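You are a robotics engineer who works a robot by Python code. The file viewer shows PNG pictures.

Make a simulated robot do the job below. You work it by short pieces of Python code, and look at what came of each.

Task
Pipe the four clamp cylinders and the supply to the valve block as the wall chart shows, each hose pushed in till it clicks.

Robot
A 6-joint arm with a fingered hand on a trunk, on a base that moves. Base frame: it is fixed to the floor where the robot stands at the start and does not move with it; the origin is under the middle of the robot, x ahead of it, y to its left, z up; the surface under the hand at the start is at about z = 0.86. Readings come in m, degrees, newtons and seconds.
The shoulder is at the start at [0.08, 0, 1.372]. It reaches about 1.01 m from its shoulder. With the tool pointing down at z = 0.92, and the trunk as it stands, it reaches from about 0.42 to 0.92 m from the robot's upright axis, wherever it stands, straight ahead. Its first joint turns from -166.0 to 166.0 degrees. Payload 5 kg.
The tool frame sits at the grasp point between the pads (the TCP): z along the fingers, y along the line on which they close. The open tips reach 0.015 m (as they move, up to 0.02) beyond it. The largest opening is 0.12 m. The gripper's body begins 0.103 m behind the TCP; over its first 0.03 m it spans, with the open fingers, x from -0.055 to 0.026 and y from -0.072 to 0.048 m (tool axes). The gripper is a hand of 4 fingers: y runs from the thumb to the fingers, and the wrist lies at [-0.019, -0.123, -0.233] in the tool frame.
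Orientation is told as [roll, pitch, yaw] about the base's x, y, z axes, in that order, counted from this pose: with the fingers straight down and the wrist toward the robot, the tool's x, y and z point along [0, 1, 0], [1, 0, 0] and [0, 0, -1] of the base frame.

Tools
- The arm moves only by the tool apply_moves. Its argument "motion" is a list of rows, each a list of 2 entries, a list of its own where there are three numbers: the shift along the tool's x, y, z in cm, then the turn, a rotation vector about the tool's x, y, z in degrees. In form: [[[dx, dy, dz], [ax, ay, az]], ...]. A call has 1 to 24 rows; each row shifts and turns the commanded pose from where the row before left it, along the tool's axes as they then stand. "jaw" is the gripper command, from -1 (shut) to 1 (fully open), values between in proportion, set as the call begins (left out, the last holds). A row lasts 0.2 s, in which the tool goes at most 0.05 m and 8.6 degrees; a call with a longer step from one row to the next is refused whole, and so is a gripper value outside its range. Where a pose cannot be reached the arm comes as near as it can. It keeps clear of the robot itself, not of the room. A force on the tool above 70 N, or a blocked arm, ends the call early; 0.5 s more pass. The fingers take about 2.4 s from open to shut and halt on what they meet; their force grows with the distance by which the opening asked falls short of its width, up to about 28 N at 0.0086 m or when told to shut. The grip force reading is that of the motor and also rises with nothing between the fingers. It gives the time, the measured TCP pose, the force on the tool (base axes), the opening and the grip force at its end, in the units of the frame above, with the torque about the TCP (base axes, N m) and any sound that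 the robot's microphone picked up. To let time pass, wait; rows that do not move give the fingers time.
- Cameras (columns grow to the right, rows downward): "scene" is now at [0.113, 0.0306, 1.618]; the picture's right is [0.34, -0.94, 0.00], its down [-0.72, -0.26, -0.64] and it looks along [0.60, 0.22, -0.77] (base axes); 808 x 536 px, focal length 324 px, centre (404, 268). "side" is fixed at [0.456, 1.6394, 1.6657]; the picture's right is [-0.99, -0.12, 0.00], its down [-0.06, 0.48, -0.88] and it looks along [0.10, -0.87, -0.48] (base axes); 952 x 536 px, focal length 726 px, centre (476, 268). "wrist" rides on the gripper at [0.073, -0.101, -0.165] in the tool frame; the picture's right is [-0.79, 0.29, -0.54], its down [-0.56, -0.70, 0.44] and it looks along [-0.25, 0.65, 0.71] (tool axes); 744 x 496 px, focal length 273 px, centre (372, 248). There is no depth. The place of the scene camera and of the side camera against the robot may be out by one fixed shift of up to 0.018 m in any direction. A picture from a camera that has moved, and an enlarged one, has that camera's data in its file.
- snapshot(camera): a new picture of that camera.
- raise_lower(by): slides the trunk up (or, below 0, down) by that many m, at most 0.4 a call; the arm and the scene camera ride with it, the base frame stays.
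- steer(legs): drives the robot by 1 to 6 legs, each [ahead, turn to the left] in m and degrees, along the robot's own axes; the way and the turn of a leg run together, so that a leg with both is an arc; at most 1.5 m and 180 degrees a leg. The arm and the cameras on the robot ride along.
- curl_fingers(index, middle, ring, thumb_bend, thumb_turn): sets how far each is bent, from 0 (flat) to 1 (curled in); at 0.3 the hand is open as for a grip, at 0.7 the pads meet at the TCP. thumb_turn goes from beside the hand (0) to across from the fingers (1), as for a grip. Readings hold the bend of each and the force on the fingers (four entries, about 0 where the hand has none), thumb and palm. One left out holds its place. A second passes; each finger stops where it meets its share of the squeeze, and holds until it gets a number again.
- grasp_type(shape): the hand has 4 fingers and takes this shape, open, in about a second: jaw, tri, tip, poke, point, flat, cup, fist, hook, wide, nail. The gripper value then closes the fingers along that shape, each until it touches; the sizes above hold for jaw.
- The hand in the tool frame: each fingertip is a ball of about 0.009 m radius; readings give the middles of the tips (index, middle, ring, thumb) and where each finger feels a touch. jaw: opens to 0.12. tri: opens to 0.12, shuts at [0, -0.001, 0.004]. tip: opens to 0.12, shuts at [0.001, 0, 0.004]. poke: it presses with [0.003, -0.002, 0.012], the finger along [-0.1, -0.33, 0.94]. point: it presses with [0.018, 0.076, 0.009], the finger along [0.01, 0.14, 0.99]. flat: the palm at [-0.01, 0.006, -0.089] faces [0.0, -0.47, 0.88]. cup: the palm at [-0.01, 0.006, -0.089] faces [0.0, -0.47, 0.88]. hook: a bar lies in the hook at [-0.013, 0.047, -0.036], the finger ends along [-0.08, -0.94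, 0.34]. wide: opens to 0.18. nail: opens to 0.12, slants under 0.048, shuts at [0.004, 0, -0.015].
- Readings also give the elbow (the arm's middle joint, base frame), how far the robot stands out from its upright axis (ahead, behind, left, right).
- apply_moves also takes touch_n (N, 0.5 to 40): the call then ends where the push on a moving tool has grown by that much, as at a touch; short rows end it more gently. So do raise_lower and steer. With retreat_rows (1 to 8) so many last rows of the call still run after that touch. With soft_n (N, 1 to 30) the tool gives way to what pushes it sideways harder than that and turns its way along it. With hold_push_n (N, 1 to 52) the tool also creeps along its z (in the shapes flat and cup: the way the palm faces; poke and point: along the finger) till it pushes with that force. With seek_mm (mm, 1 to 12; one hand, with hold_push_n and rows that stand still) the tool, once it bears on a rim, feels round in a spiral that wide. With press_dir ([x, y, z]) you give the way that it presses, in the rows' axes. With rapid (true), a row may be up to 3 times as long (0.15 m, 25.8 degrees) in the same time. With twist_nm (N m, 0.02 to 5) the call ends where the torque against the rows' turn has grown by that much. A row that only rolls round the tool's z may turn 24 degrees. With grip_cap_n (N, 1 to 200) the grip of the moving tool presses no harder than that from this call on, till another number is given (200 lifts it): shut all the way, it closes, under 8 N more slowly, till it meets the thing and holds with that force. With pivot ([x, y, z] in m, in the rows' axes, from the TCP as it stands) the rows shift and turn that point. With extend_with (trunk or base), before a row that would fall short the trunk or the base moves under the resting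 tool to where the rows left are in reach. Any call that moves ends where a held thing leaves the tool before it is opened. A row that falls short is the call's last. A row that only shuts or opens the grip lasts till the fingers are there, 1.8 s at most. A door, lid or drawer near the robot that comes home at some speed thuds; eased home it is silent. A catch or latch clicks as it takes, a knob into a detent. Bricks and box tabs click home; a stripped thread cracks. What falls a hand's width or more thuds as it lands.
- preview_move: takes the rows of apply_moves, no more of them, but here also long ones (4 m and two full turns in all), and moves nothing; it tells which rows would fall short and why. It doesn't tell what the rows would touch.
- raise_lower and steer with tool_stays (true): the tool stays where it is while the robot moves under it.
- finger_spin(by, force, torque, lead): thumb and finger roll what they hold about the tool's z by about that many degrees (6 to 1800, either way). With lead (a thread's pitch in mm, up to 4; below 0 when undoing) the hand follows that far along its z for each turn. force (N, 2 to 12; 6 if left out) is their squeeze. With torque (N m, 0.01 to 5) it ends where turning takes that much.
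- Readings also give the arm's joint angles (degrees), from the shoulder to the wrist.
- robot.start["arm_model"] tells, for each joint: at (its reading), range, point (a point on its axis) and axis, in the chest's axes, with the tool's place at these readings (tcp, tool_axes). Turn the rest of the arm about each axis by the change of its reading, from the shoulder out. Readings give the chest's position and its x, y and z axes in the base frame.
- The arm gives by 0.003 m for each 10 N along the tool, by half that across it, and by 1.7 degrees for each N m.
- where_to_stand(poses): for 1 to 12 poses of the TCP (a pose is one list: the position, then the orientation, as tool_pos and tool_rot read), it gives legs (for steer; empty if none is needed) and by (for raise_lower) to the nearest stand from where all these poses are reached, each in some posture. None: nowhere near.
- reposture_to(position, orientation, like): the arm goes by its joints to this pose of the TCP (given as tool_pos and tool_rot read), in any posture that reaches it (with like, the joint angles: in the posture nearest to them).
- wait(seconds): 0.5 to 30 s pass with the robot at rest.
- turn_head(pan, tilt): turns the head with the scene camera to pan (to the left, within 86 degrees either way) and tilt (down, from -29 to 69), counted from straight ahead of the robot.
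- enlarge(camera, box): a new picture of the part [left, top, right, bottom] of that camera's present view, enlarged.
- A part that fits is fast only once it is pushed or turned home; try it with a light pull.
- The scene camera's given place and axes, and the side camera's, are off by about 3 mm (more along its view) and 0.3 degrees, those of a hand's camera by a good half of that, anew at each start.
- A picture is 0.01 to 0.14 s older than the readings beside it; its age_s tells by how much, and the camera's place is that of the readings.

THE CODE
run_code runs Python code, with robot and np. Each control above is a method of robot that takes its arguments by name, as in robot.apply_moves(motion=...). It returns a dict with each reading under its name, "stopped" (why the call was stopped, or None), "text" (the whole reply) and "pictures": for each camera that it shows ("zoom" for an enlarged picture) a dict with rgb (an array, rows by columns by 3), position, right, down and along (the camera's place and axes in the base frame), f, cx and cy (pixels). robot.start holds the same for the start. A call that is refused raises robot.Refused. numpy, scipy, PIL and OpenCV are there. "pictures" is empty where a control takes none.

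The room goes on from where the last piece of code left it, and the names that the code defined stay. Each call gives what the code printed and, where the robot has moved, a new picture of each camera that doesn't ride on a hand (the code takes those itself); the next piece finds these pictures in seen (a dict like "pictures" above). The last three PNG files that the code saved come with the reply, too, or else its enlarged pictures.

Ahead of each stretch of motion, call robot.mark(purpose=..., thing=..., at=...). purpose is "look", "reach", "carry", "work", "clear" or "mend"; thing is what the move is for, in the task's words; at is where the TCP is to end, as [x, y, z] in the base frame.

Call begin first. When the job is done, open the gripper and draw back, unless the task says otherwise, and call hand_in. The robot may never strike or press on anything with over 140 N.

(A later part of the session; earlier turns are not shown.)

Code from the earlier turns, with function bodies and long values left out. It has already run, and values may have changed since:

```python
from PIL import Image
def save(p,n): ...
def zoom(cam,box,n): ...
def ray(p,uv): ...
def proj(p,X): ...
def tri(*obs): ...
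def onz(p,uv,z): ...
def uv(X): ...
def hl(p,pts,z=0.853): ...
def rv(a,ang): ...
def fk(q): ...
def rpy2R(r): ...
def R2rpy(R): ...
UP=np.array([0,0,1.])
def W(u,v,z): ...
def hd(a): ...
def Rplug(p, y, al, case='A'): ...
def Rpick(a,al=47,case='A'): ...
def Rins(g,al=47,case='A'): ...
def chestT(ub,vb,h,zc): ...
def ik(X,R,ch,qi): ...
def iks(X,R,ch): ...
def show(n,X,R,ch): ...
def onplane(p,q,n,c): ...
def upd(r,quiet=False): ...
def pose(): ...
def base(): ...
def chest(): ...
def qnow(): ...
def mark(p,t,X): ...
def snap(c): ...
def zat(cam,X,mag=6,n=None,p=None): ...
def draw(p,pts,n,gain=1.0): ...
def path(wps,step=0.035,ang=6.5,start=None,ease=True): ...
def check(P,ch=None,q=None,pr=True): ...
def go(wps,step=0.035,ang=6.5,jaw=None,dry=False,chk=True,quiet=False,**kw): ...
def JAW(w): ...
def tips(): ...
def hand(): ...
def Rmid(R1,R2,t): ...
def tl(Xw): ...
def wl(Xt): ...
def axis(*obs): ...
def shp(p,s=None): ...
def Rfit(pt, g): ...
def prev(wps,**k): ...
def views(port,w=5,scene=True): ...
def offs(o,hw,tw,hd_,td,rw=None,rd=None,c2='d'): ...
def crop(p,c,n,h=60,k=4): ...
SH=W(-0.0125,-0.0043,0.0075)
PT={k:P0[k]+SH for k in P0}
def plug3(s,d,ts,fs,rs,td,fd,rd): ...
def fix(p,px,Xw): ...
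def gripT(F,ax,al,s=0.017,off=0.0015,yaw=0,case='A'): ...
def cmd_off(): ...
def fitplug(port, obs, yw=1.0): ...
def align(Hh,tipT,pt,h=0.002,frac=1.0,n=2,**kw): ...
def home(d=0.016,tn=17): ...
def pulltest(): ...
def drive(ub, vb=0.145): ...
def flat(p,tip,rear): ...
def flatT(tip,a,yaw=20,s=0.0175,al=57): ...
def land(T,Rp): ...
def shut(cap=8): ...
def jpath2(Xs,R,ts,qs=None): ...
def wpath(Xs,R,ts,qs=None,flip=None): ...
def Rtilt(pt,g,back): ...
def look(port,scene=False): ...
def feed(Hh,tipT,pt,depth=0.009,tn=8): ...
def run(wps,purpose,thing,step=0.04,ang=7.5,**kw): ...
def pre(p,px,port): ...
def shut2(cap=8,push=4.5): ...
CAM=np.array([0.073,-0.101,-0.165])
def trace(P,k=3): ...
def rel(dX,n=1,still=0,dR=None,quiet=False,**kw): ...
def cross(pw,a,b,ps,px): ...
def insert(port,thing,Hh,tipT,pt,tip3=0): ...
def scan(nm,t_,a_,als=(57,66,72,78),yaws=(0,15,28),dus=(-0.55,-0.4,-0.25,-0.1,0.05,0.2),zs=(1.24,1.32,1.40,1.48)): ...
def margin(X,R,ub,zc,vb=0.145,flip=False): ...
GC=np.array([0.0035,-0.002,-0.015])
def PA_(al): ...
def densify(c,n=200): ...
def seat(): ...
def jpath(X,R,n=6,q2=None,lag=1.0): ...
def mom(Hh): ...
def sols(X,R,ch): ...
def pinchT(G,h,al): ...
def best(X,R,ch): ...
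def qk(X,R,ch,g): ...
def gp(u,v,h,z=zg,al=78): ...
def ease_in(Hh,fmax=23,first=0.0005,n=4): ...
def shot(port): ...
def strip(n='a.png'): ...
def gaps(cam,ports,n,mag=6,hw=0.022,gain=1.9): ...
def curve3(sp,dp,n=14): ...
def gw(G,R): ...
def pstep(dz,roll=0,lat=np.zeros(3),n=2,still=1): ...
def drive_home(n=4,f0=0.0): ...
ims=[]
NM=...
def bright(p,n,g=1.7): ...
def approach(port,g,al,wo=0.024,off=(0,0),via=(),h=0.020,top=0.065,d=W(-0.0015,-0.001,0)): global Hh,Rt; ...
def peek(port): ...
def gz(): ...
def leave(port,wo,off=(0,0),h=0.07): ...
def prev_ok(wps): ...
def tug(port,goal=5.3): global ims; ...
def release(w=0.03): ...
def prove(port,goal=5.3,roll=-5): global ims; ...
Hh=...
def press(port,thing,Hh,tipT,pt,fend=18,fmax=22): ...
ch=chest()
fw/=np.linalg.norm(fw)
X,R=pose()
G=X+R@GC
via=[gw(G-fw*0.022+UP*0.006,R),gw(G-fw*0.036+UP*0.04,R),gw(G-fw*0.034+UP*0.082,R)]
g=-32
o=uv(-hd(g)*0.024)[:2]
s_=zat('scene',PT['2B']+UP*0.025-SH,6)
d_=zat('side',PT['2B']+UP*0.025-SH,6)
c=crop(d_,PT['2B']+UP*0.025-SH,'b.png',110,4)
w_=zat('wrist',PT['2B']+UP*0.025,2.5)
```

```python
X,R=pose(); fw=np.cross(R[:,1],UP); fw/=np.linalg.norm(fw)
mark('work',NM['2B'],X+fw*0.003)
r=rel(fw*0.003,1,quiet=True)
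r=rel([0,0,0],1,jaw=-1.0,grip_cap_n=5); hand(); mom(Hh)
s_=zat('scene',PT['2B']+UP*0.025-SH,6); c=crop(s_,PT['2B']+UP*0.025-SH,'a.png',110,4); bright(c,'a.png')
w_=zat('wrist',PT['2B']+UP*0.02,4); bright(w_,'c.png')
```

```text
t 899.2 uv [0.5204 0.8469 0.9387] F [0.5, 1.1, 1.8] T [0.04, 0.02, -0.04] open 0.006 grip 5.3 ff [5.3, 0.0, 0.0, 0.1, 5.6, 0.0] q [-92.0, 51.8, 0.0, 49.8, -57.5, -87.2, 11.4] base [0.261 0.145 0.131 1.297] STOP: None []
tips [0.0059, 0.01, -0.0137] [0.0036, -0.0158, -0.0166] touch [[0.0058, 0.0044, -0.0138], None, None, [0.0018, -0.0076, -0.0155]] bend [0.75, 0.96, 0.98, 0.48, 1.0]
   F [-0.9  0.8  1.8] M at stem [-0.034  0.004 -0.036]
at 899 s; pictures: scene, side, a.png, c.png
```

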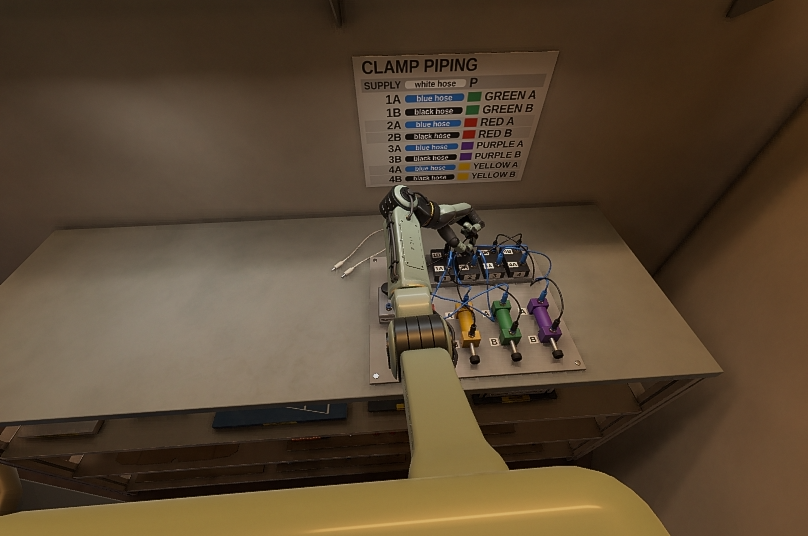

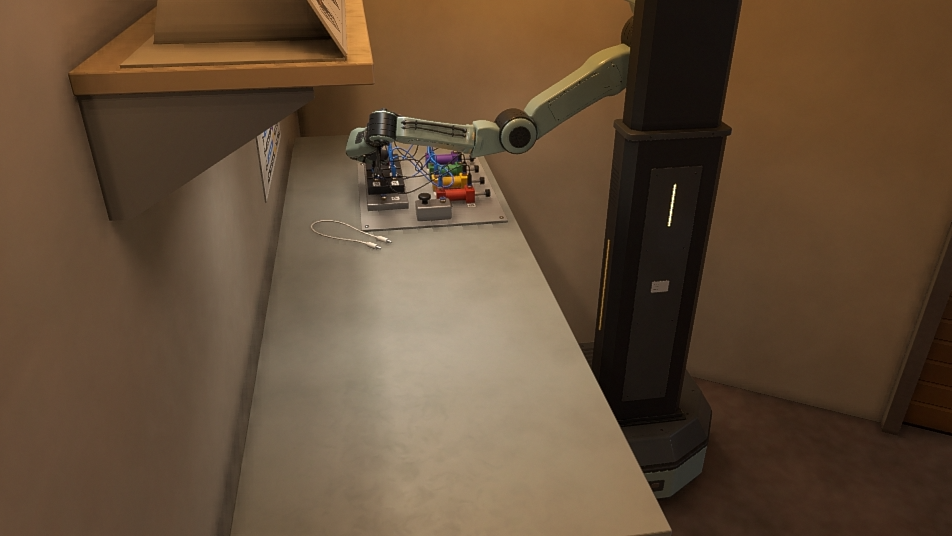

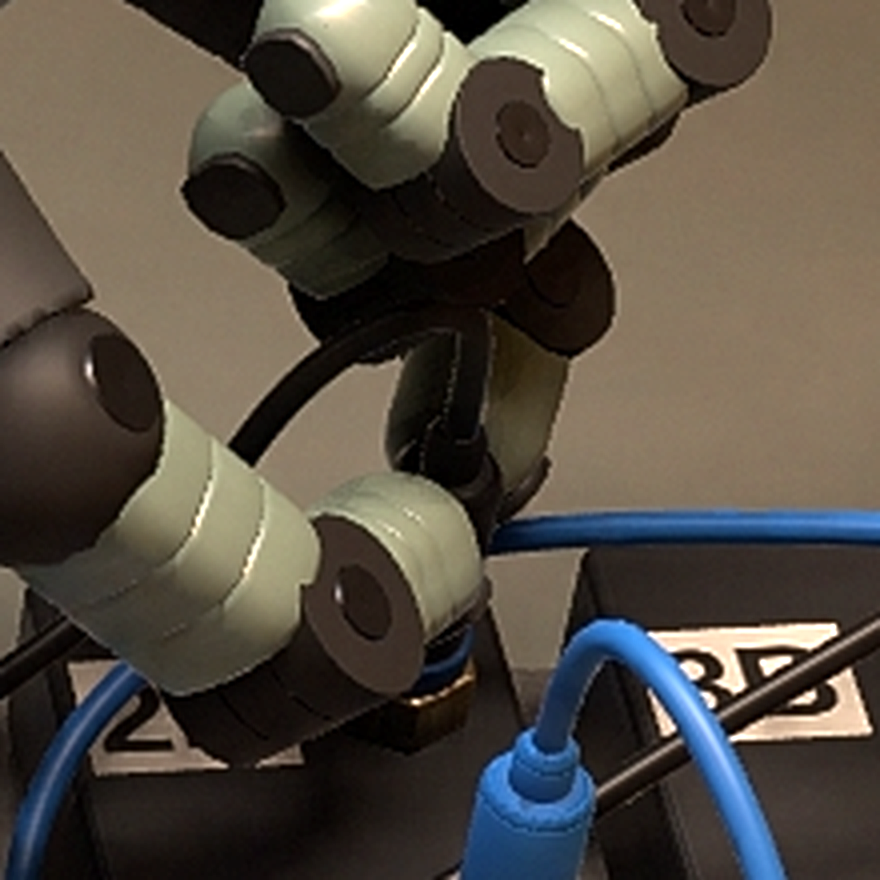

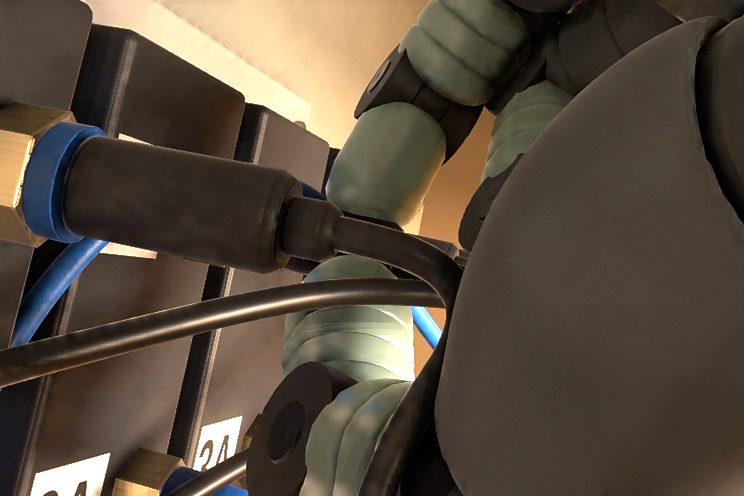

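```python
def tug2(port,goal=5.3,cam='scene'):
    global ims
    mark('work',NM[port],pose()[0]+UP*0.002); ims=[]
    def sh():
        if cam=='wrist': return shot(port)
        C=PT[port]+UP*0.004-SH; p=zat(cam,C,6); c=proj(p,C).astype(int)
        ims.append(Image.fromarray(p['rgb'].astype(np.uint8)).crop((c[0]-40,c[1]-40,c[0]+40,c[1]+40)).resize((240,240),Image.BICUBIC).point(lambda a:min(255,a*1.8)))
    r=rel([0,0,0],1,jaw=-1.0,grip_cap_n=200,quiet=True); hand(); F,M=mom(Hh); sh(); z1=gz()
    if r['opening']<0.002: print('BAD GRIP'); strip('c.png'); return None
    for i in range(4):
        dz=float(np.clip((goal+1+F[2])/2700,0.0009,0.003))
        r,F,m=pstep(-dz,0,np.clip(F*[1,1,0]/4000,-0.001,0.001),n=1,still=2); sh()
        if F[2]<-goal or gz()-z1>0.003: break
    mom(Hh); print('rise %.4f'%(gz()-z1)); strip('c.png'); return F[2]<-goal
print(tug2('2B'))
```

```text
tips [0.0064, 0.0096, -0.0142] [0.0026, -0.0156, -0.0171] touch [[0.0058, 0.004, -0.0131], None, None, [0.0017, -0.0084, -0.0155]] bend [0.75, 1.0, 1.0, 0.48, 1.0]
   F [-0.8  1.2  0.1] M at stem [ 0.005 -0.001 -0.009]
G [ 0.0017 -0.001   0.0204] F [-0.2  0.6 -5.5] Mg 0.019 None  thumb [0.0026, -0.0156, -0.0171]
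   F [-0.2  0.6 -5.5] M at stem [0.037 0.04  0.037]
rise 0.0011
True
at 901 s; pictures: scene, side, c.png
```

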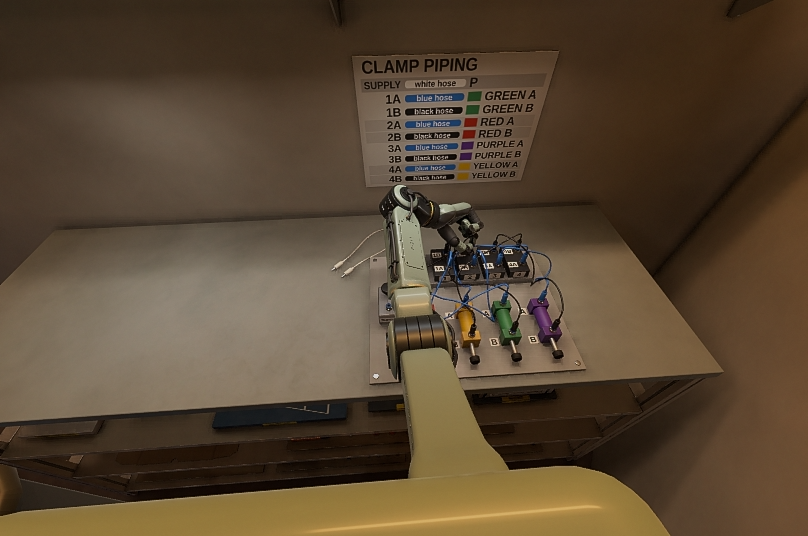

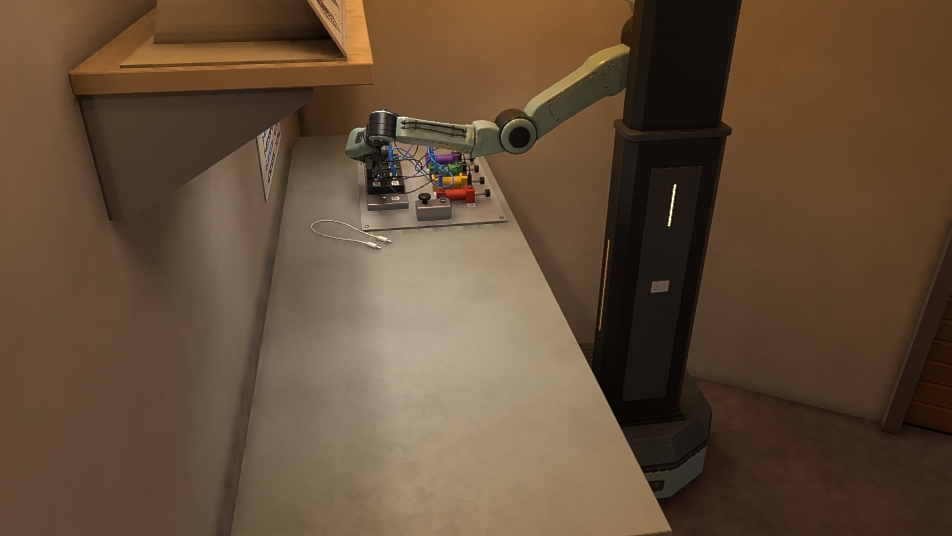

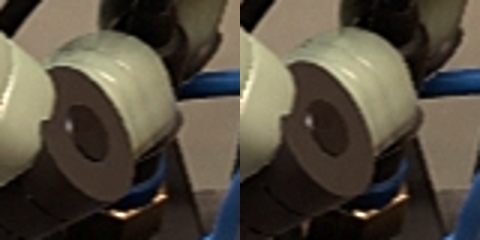

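```python
via=leave('2B',0.026,off=uv(-hd(-32)*0.002)[:2],h=0.07)
g=-32; o=uv(-hd(g)*0.016+hd(g+90)*0.003)[:2]
w=approach('3B',g,50,0.026,off=o,via=via,h=0.0225,top=0.066,d=W(0.0003,-0.0006,-0.0009))
s_=zat('scene',W(0.56,0.82,0.95),6); bright(s_,'b.png')
```

```text
opened 0.0199 [0.1, 0.6, 0.0] 901.3
rows 8 maxerr 0.0000 maxstep [2. 2. 3. 1. 3. 4.] qmin [-92.  52.  48. -58. -92.   4.] qmax [-87.  57.  55. -56. -83.  12.] end [-87.  52.  49. -56. -83.   9.] elbow min z 1.08 end elbow [0.36 0.49 1.08]
t 905.4 uv [0.5867 0.8475 0.943 ] F [0.7, 2.3, 1.6] T [0.01, 0.04, -0.04] open 0.0271 grip 0.0 ff [0.0, 0.0, 0.0, 0.0, 0.0, 0.0] q [-86.4, 52.1, 0.0, 49.8, -56.1, -82.9, 8.4] base [0.261 0.145 0.131 1.296] STOP: None []
G-hole [-0.0002 -0.0001  0.0242]
   F [-2.   1.3  1.6] M at stem [-0.072 -0.042 -0.035]
at 905 s; pictures: scene, side, a.png, b.png
```

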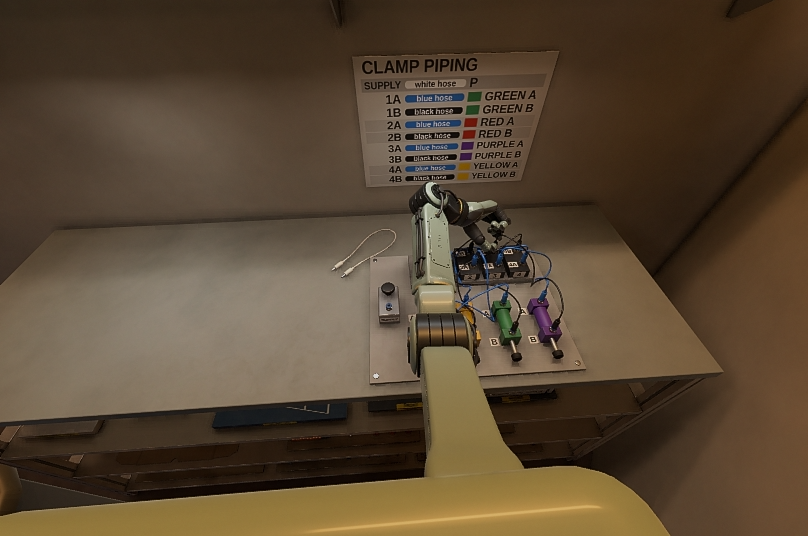

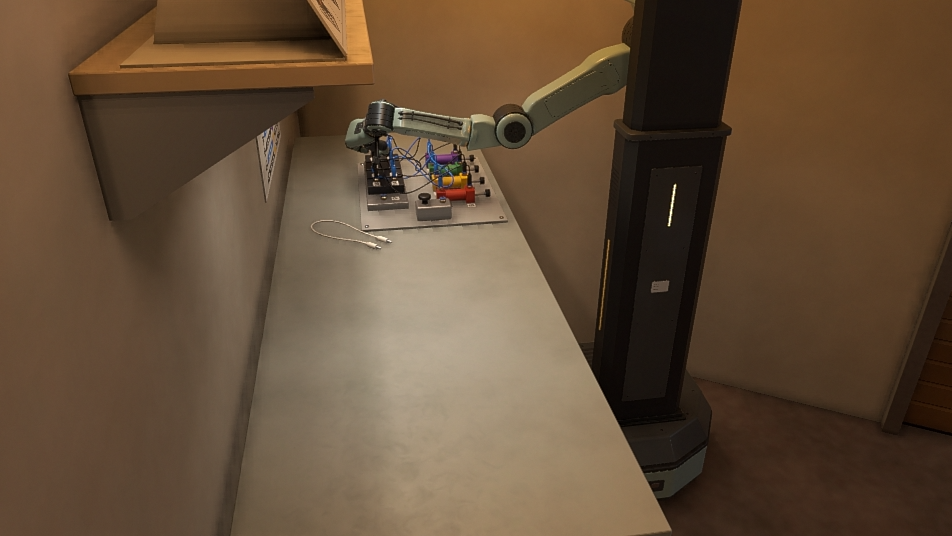

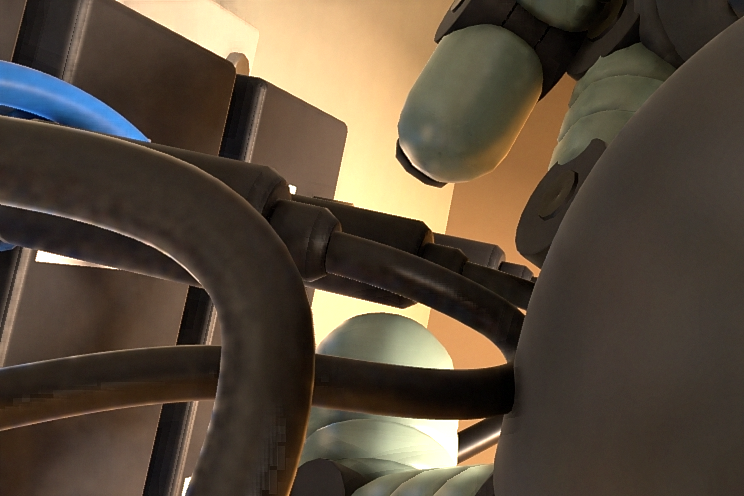

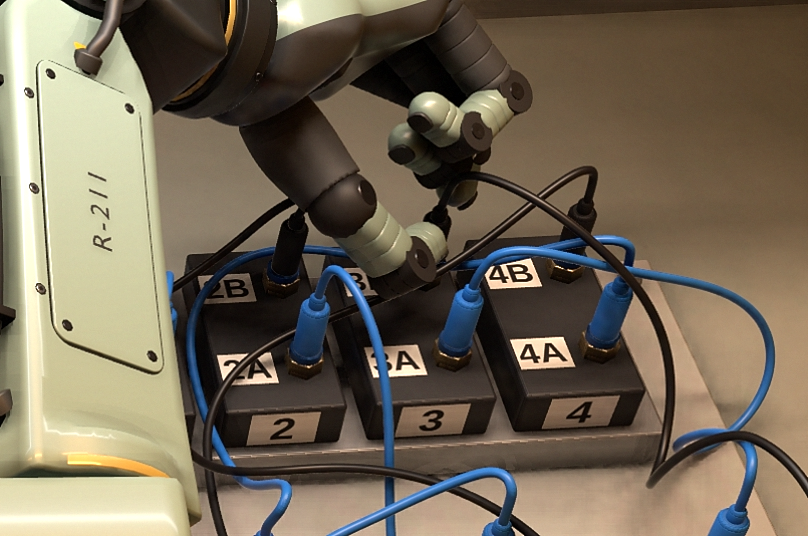

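```python
def soft(port,dz=0.0):
    mark('work',NM[port],pose()[0]-UP*dz)
    if dz: rel(-UP*dz,1,quiet=True)
    r=rel([0,0,0],1,jaw=-1.0,grip_cap_n=5,quiet=True); hand(); f=r['fingertips']; gp=f[0][1]-f[3][1]; print('gap',gp); return 0.023<gp<0.0275
if soft('3B',0.003): print(tug2('3B'))
s_=zat('scene',W(0.56,0.82,0.95),6); bright(s_,'b.png')
```

```text
tips [0.0057, 0.0099, -0.0145] [0.0034, -0.0173, -0.0177] touch [[0.0057, 0.0027, -0.0153], None, None, [0.0015, -0.0088, -0.0175]] bend [0.75, 0.94, 0.97, 0.48, 1.0]
gap 0.027200000000000002
tips [0.0046, 0.0092, -0.0156] [0.0019, -0.0151, -0.0168] touch [[0.0049, 0.0037, -0.0145], None, None, [0.003, -0.0076, -0.0166]] bend [0.75, 0.99, 1.0, 0.48, 1.0]
   F [-0.1  0.3  1.2] M at stem [ 0.019  0.056 -0.016]
G [0.0004 0.0009 0.0222] F [-0.4 -0.4 -4.5] Mg 0.020 None  thumb [0.004, -0.0148, -0.017]
G [0.0007 0.0011 0.0226] F [-1.  -0.7 -8.1] Mg -0.017 None  thumb [0.004, -0.0148, -0.017]
   F [-1.  -0.7 -8.1] M at stem [ 0.003 -0.002  0.035]
rise 0.0020
True
at 910 s; pictures: scene, side, c.png, b.png
```

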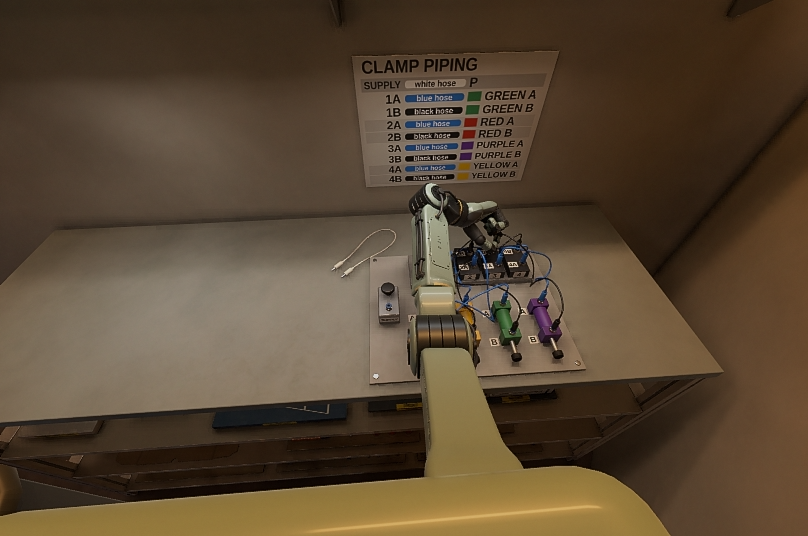

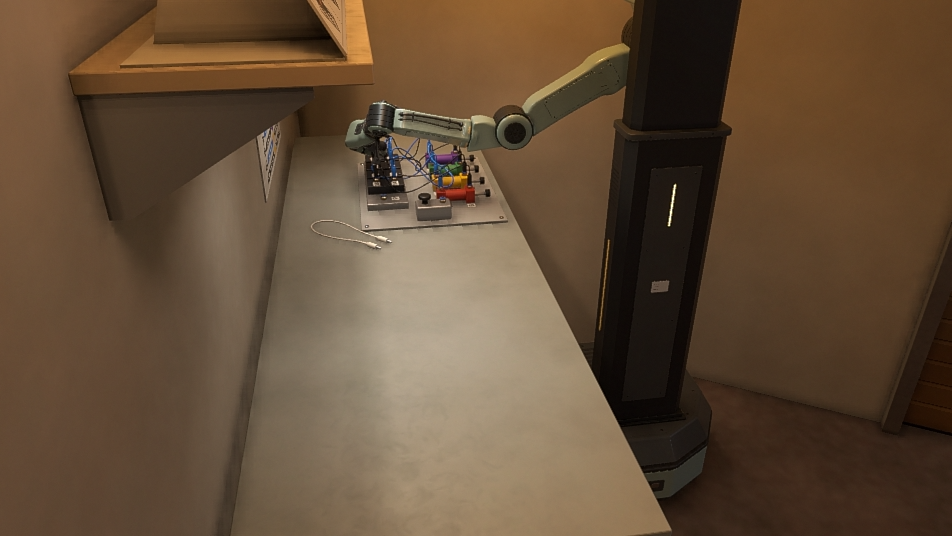

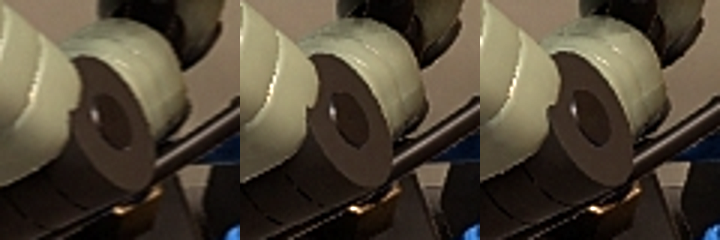

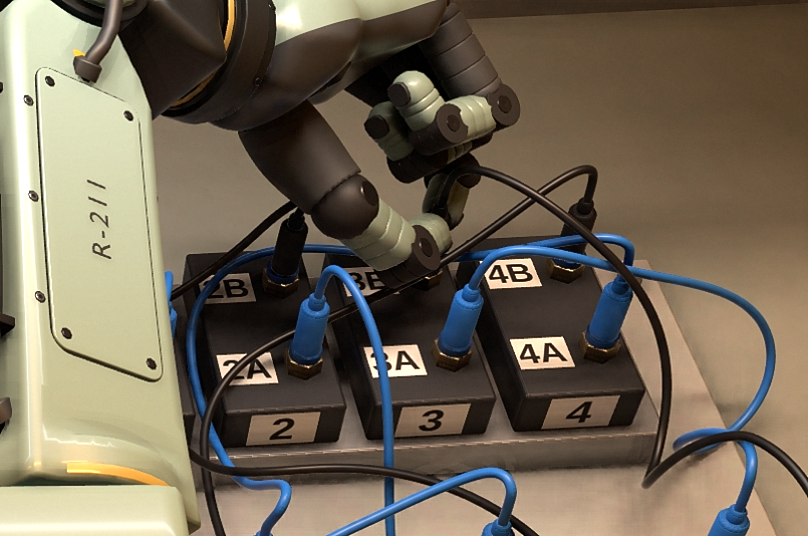

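```python
via=leave('3B',0.026,off=uv(-hd(-32)*0.004)[:2],h=0.072)
g=-38; o=uv(hd(g-90)*0.002)[:2]
w=approach('4B',g,46,0.026,off=o,via=via,h=0.0205,top=0.072,d=W(0.0003,-0.0003,-0.0009))
s_=zat('scene',W(0.60,0.82,0.95),6); bright(s_,'b.png')
```

```text
opened 0.0284 [0.1, 1.3, 0.7] 910.4
rows 9 maxerr 0.0000 maxstep [4. 2. 4. 2. 3. 4.] qmin [-87.  52.  39. -56. -88.   2.] qmax [-81.  59.  56. -53. -79.  15.] end [-81.  58.  39. -54. -79.  15.] elbow min z 1.08 end elbow [0.4  0.51 1.11]
t 914.6 uv [0.6492 0.8468 0.9437] F [-1.4, 0.9, 5.4] T [0.08, 0.05, 0.01] open 0.0268 grip 0.0 ff [0.1, 0.0, 0.0, 0.0, 0.0, 0.0] q [-80.7, 57.8, 0.0, 40.1, -53.6, -80.2, 13.7] base [0.261 0.145 0.131 1.296] STOP: stopped in row 5: the force on the tool changed by as much as was asked; the commanded pose now lies on the row's line, as far along as the tool got ["stopped in row 5: the force on the tool changed by as much as was asked; the commanded pose now lies on the row's line, as far along as the tool got"]
G-hole [-0.0029 -0.0001  0.0255]
   F [-1.3 -1.1  5.4] M at stem [-0.038  0.017 -0.008]
at 915 s; pictures: scene, side, a.png, b.png
```

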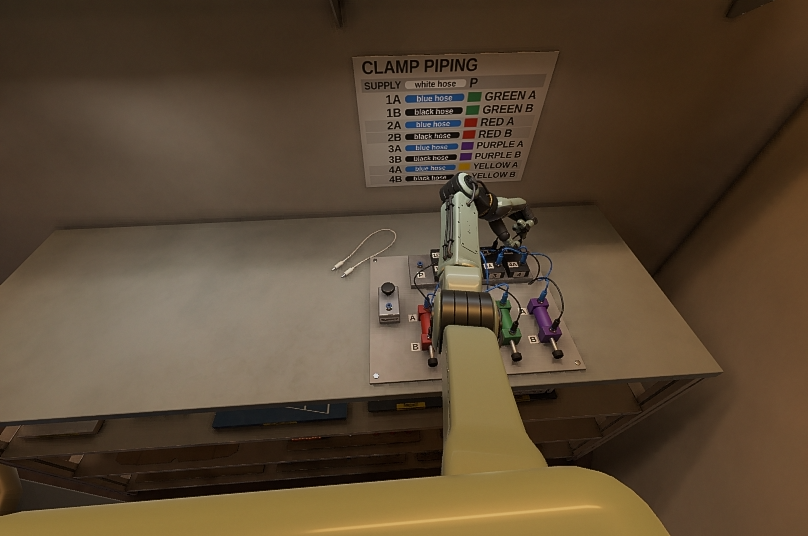

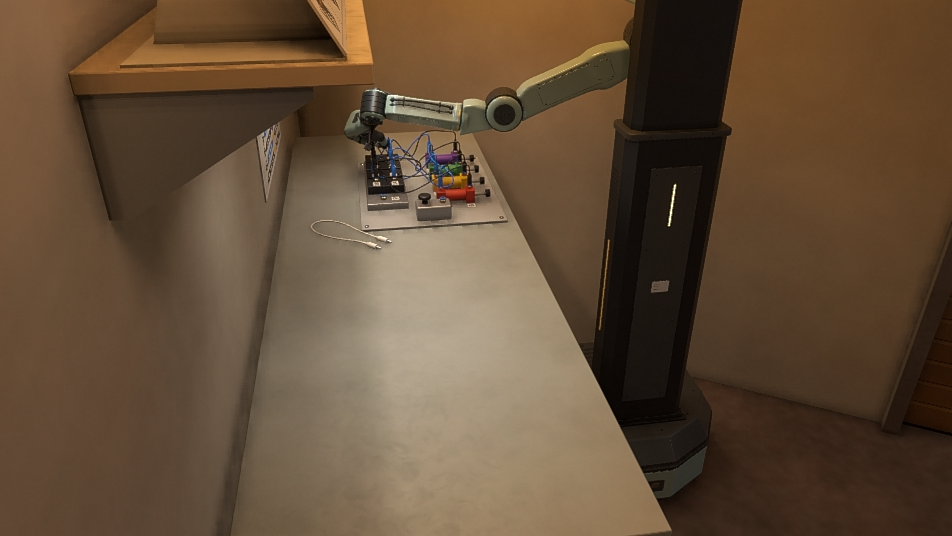

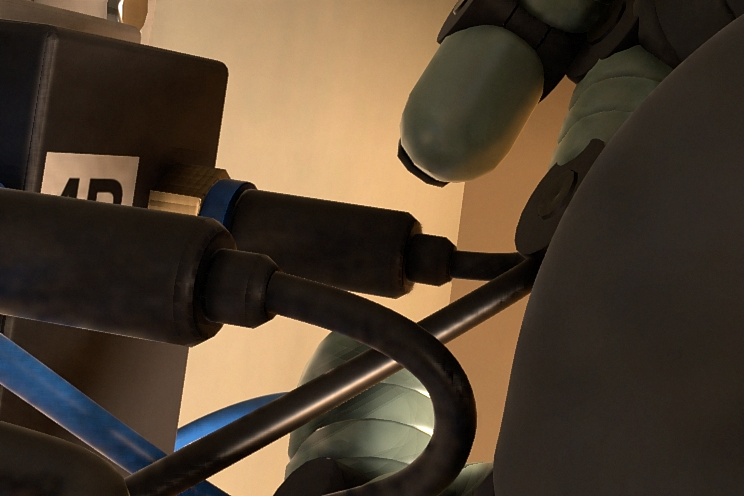

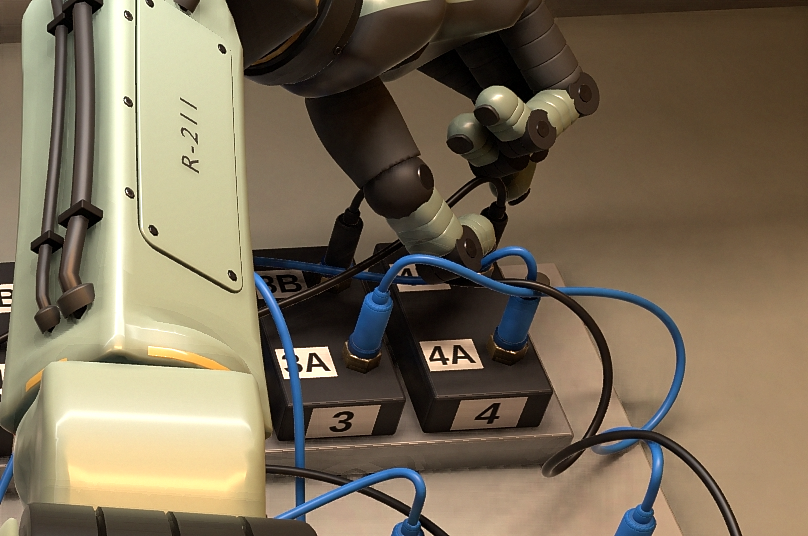

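```python
mark('reach',NM['4B'],pose()[0]+W(0.003,0.001,-0.004))
r=rel(W(0.003,0.001,-0.004),2,still=2,touch_n=5); hand(); w=peek('4B')
s_=zat('scene',PT['4B']+UP*0.025-SH,6); c=crop(s_,PT['4B']+W(0,-0.015,0.02)-SH,'b.png',140,3); bright(c,'b.png')
```

```text
t 915.9 uv [0.6525 0.8465 0.941 ] F [0.0, 3.3, 8.9] T [0.1, 0.05, 0.03] open 0.0263 grip 0.1 ff [0.1, 0.0, 0.0, 0.0, 0.0, 0.1] q [-80.5, 57.8, 0.0, 39.7, -53.6, -79.6, 14.0] base [0.261 0.145 0.131 1.296] STOP: None []
tips [0.0036, 0.023, -0.015] [0.0026, -0.023, -0.0161] touch None bend [0.71, 0.93, 0.95, 0.48, 1.0]
G-hole [ 0.0004 -0.0005  0.0228]
   F [-3.2  0.9  8.9] M at stem [-0.1   -0.057  0.019]
at 916 s; pictures: scene, side, a.png, b.png
```

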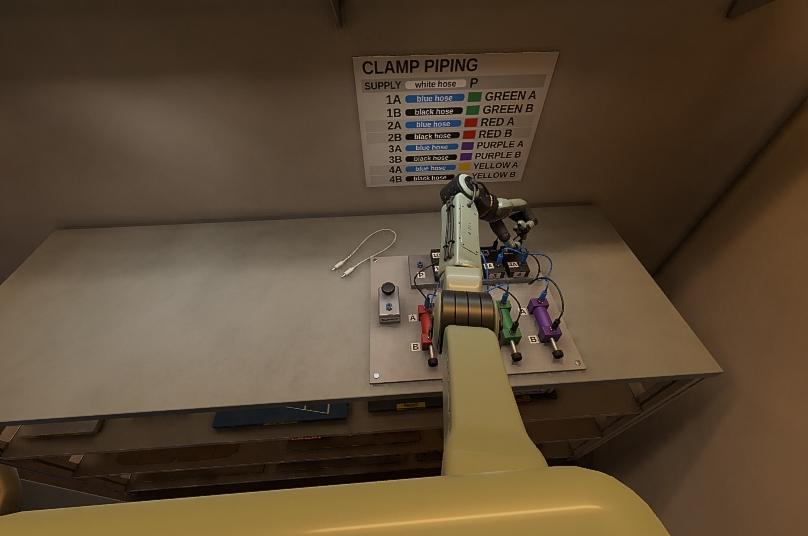

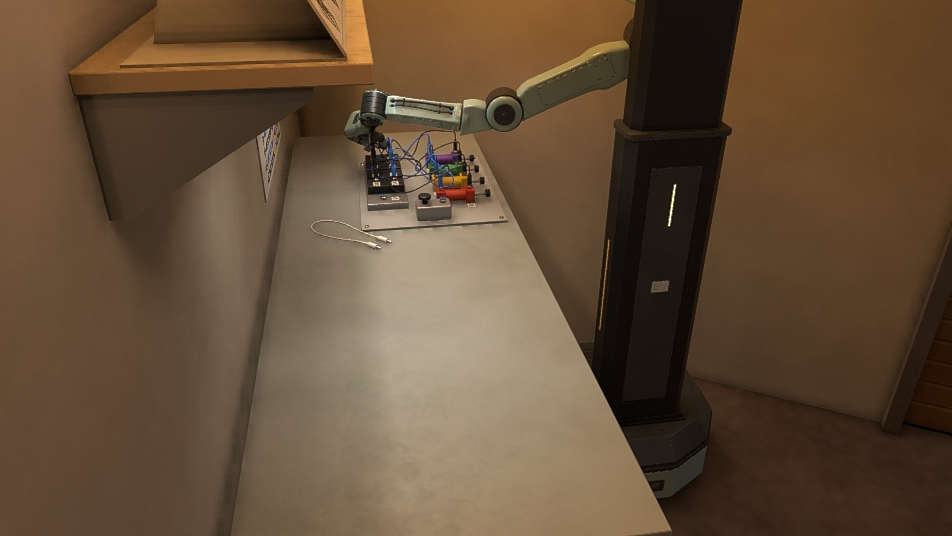

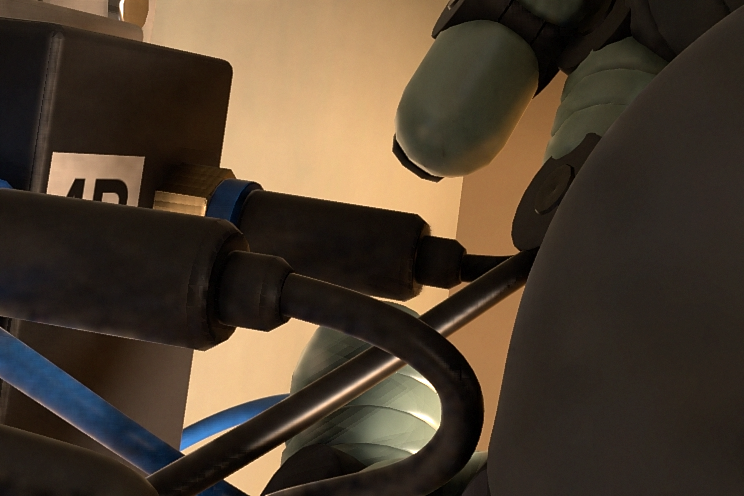

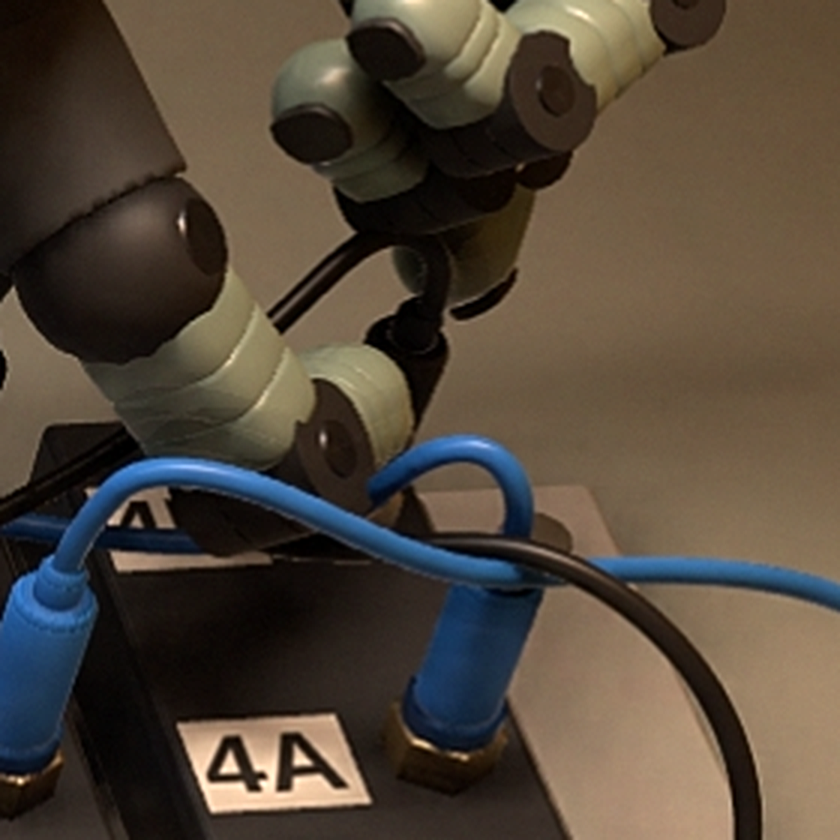

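```python
if soft('4B'): print(tug2('4B',cam='wrist'))
w_=zat('wrist',PT['4B']+UP*0.018,5); bright(w_,'a.png')
```

```text
tips [0.0049, 0.0098, -0.0144] [0.0019, -0.017, -0.0174] touch [[0.0051, 0.0026, -0.0142], None, None, [0.0025, -0.0084, -0.0159]] bend [0.75, 0.96, 0.97, 0.48, 1.0]
gap 0.0268
tips [0.0053, 0.0091, -0.0152] [0.0029, -0.0147, -0.0175] touch [[0.0056, 0.004, -0.0125], None, None, [0.0021, -0.0087, -0.0163]] bend [0.75, 1.0, 1.0, 0.48, 1.0]
   F [-1.4  1.6  4.5] M at stem [-0.024 -0.075 -0.029]
G [ 0.0019 -0.0002  0.0219] F [-2.   2.2  0.8] Mg 0.025 None  thumb [0.0029, -0.0154, -0.0168]
G [ 0.0012 -0.0009  0.0224] F [-1.9  0.4 -4.5] Mg 0.024 None  thumb [0.0029, -0.0154, -0.0168]
G [ 0.0007 -0.0003  0.0239] F [-1.7 -0.2 -8.2] Mg 0.015 None  thumb [0.0029, -0.0154, -0.0168]
   F [-1.7 -0.2 -8.2] M at stem [ 0.031 -0.039  0.035]
rise 0.0023
True
at 921 s; pictures: scene, side, c.png, a.png
```

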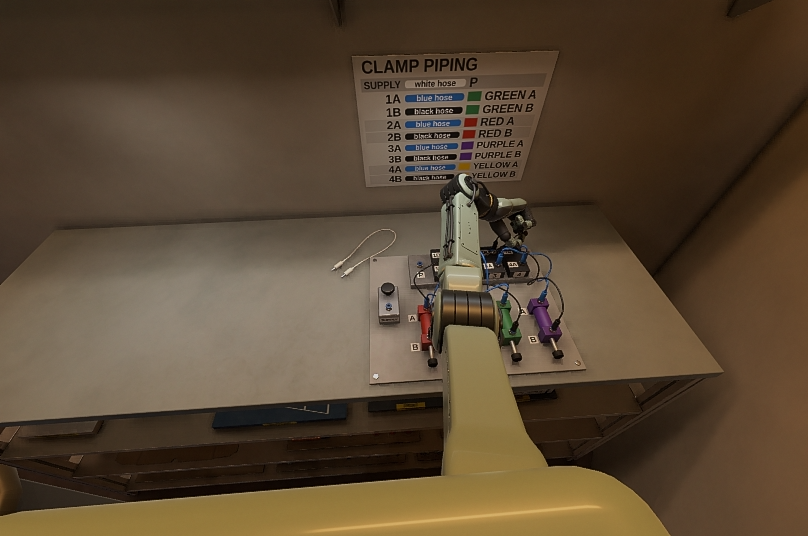

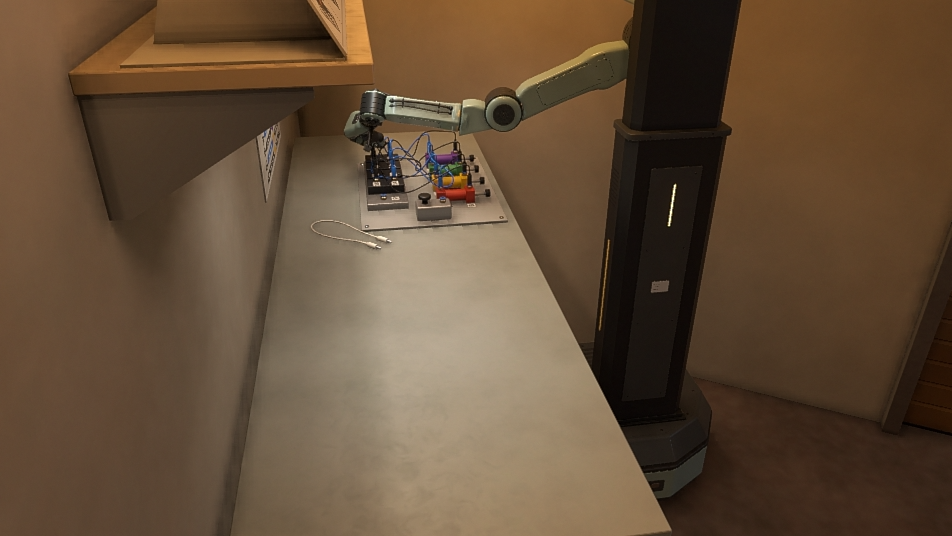

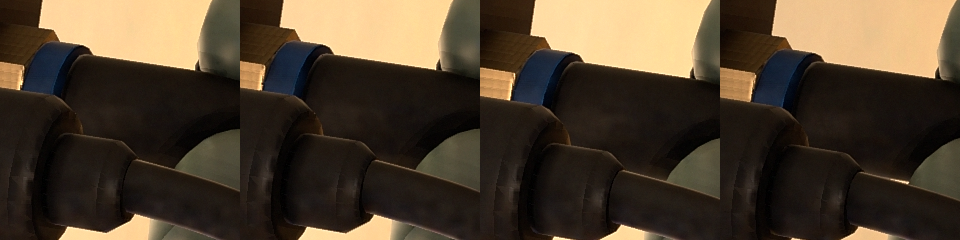

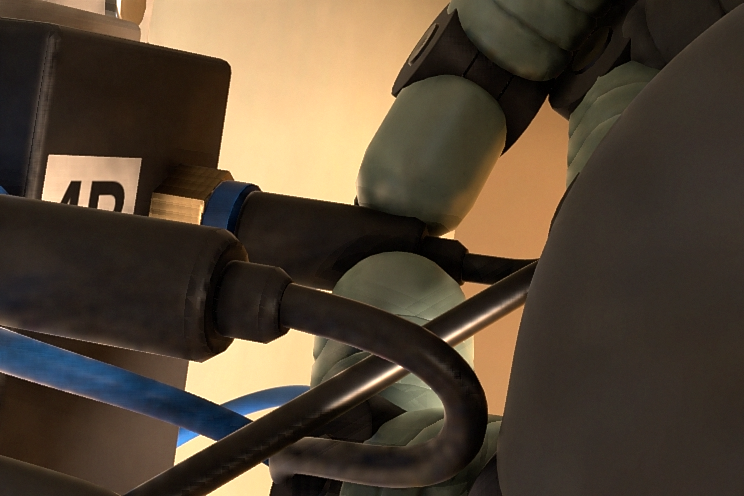

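```python
via=leave('4B',0.024,off=(0,0),h=0.072)
g=-46; o=uv(hd(g-90)*0.002)[:2]
w=approach('4A',g,47,0.024,off=o,via=via,h=0.0205,top=0.072,d=W(0.0008,-0.0003,-0.0009))
s_=zat('scene',W(0.60,0.80,0.95),6); bright(s_,'b.png')
```

```text
opened 0.0179 [-0.3, 2.7, 2.2] 921.5
rows 8 maxerr 0.0000 maxstep [0. 3. 5. 2. 5. 4.] qmin [-81.  53.  39. -56. -94.   6.] qmax [-80.  60.  57. -53. -80.  14.] end [-80.  53.  50. -56. -89.  14.] elbow min z 1.08 end elbow [0.4  0.49 1.08]
t 925.3 uv [0.6497 0.797  0.9408] F [-0.1, 2.6, 5.2] T [0.06, -0.01, 0.0] open 0.0247 grip 0.1 ff [0.1, 0.0, 0.0, 0.0, 0.0, 0.0] q [-80.5, 52.5, 0.0, 49.7, -56.0, -89.0, 14.1] base [0.261 0.145 0.131 1.296] STOP: None []
G-hole [-0.0019  0.0012  0.0225]
   F [-2.5  0.6  5.2] M at stem [-0.022 -0.039 -0.012]
at 925 s; pictures: scene, side, a.png, b.png
```

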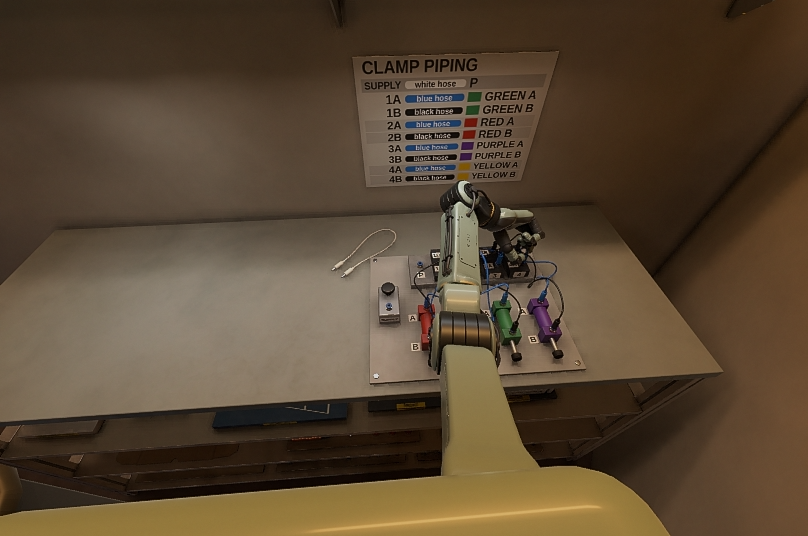

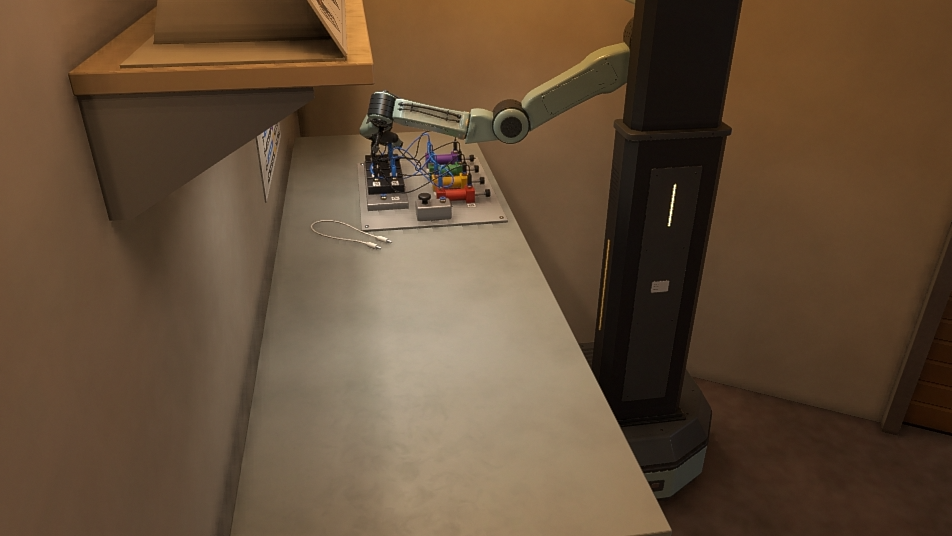

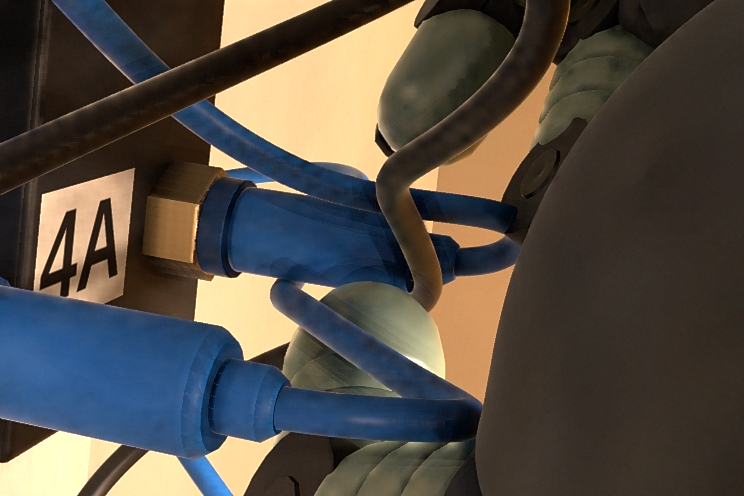

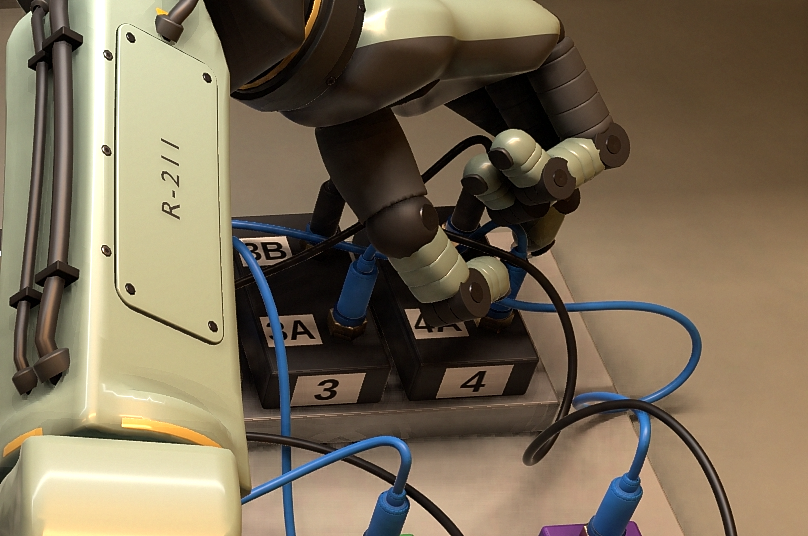

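```python
def soft(port,d=None):
    d=np.zeros(3) if d is None else d
    mark('work',NM[port],pose()[0]+d)
    r=rel(d,1,jaw=-1.0,grip_cap_n=5,quiet=True)
    if r['grip_force']<4 if 'grip_force' in r else np.any(d): r=rel([0,0,0],1,jaw=-1.0,grip_cap_n=5,quiet=True)
    hand(); f=r['fingertips']; gp=f[0][1]-f[3][1]; print('gap',gp); return 0.023<gp<0.0278
if soft('4A',W(0.0012,-0.0003,-0.001)): print(tug2('4A',cam='wrist'))
w_=zat('wrist',PT['4A']+UP*0.018,5); bright(w_,'a.png')
```

```text
tips [0.0059, 0.0089, -0.0151] [0.0031, -0.0167, -0.0173] touch [[0.0039, 0.0034, -0.0124], None, None, [0.001, -0.0088, -0.0152]] bend [0.75, 0.95, 0.97, 0.48, 1.0]
gap 0.025599999999999998
tips [0.0056, 0.0091, -0.0147] [0.0025, -0.0148, -0.0161] touch [[0.0048, 0.0029, -0.0097], None, None, [0.0025, -0.0089, -0.014]] bend [0.75, 1.0, 1.0, 0.48, 1.0]
   F [-2.2  1.4  3.9] M at stem [ 0.03  -0.119 -0.022]
G [-0.0018  0.0015  0.0219] F [-2.3  1.4 -1.1] Mg 0.109 None  thumb [0.0039, -0.0152, -0.0167]
G [-0.002   0.0012  0.0223] F [-0.8  2.  -5.3] Mg 0.087 None  thumb [0.0039, -0.0152, -0.0167]
G [-0.0019  0.0019  0.0215] F [-2.3 -0.1 -7.2] Mg 0.060 None  thumb [0.003, -0.0151, -0.0158]
   F [-2.3 -0.1 -7.2] M at stem [ 0.027 -0.118  0.015]
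rise -0.0000
True
at 930 s; pictures: scene, side, c.png, a.png
```

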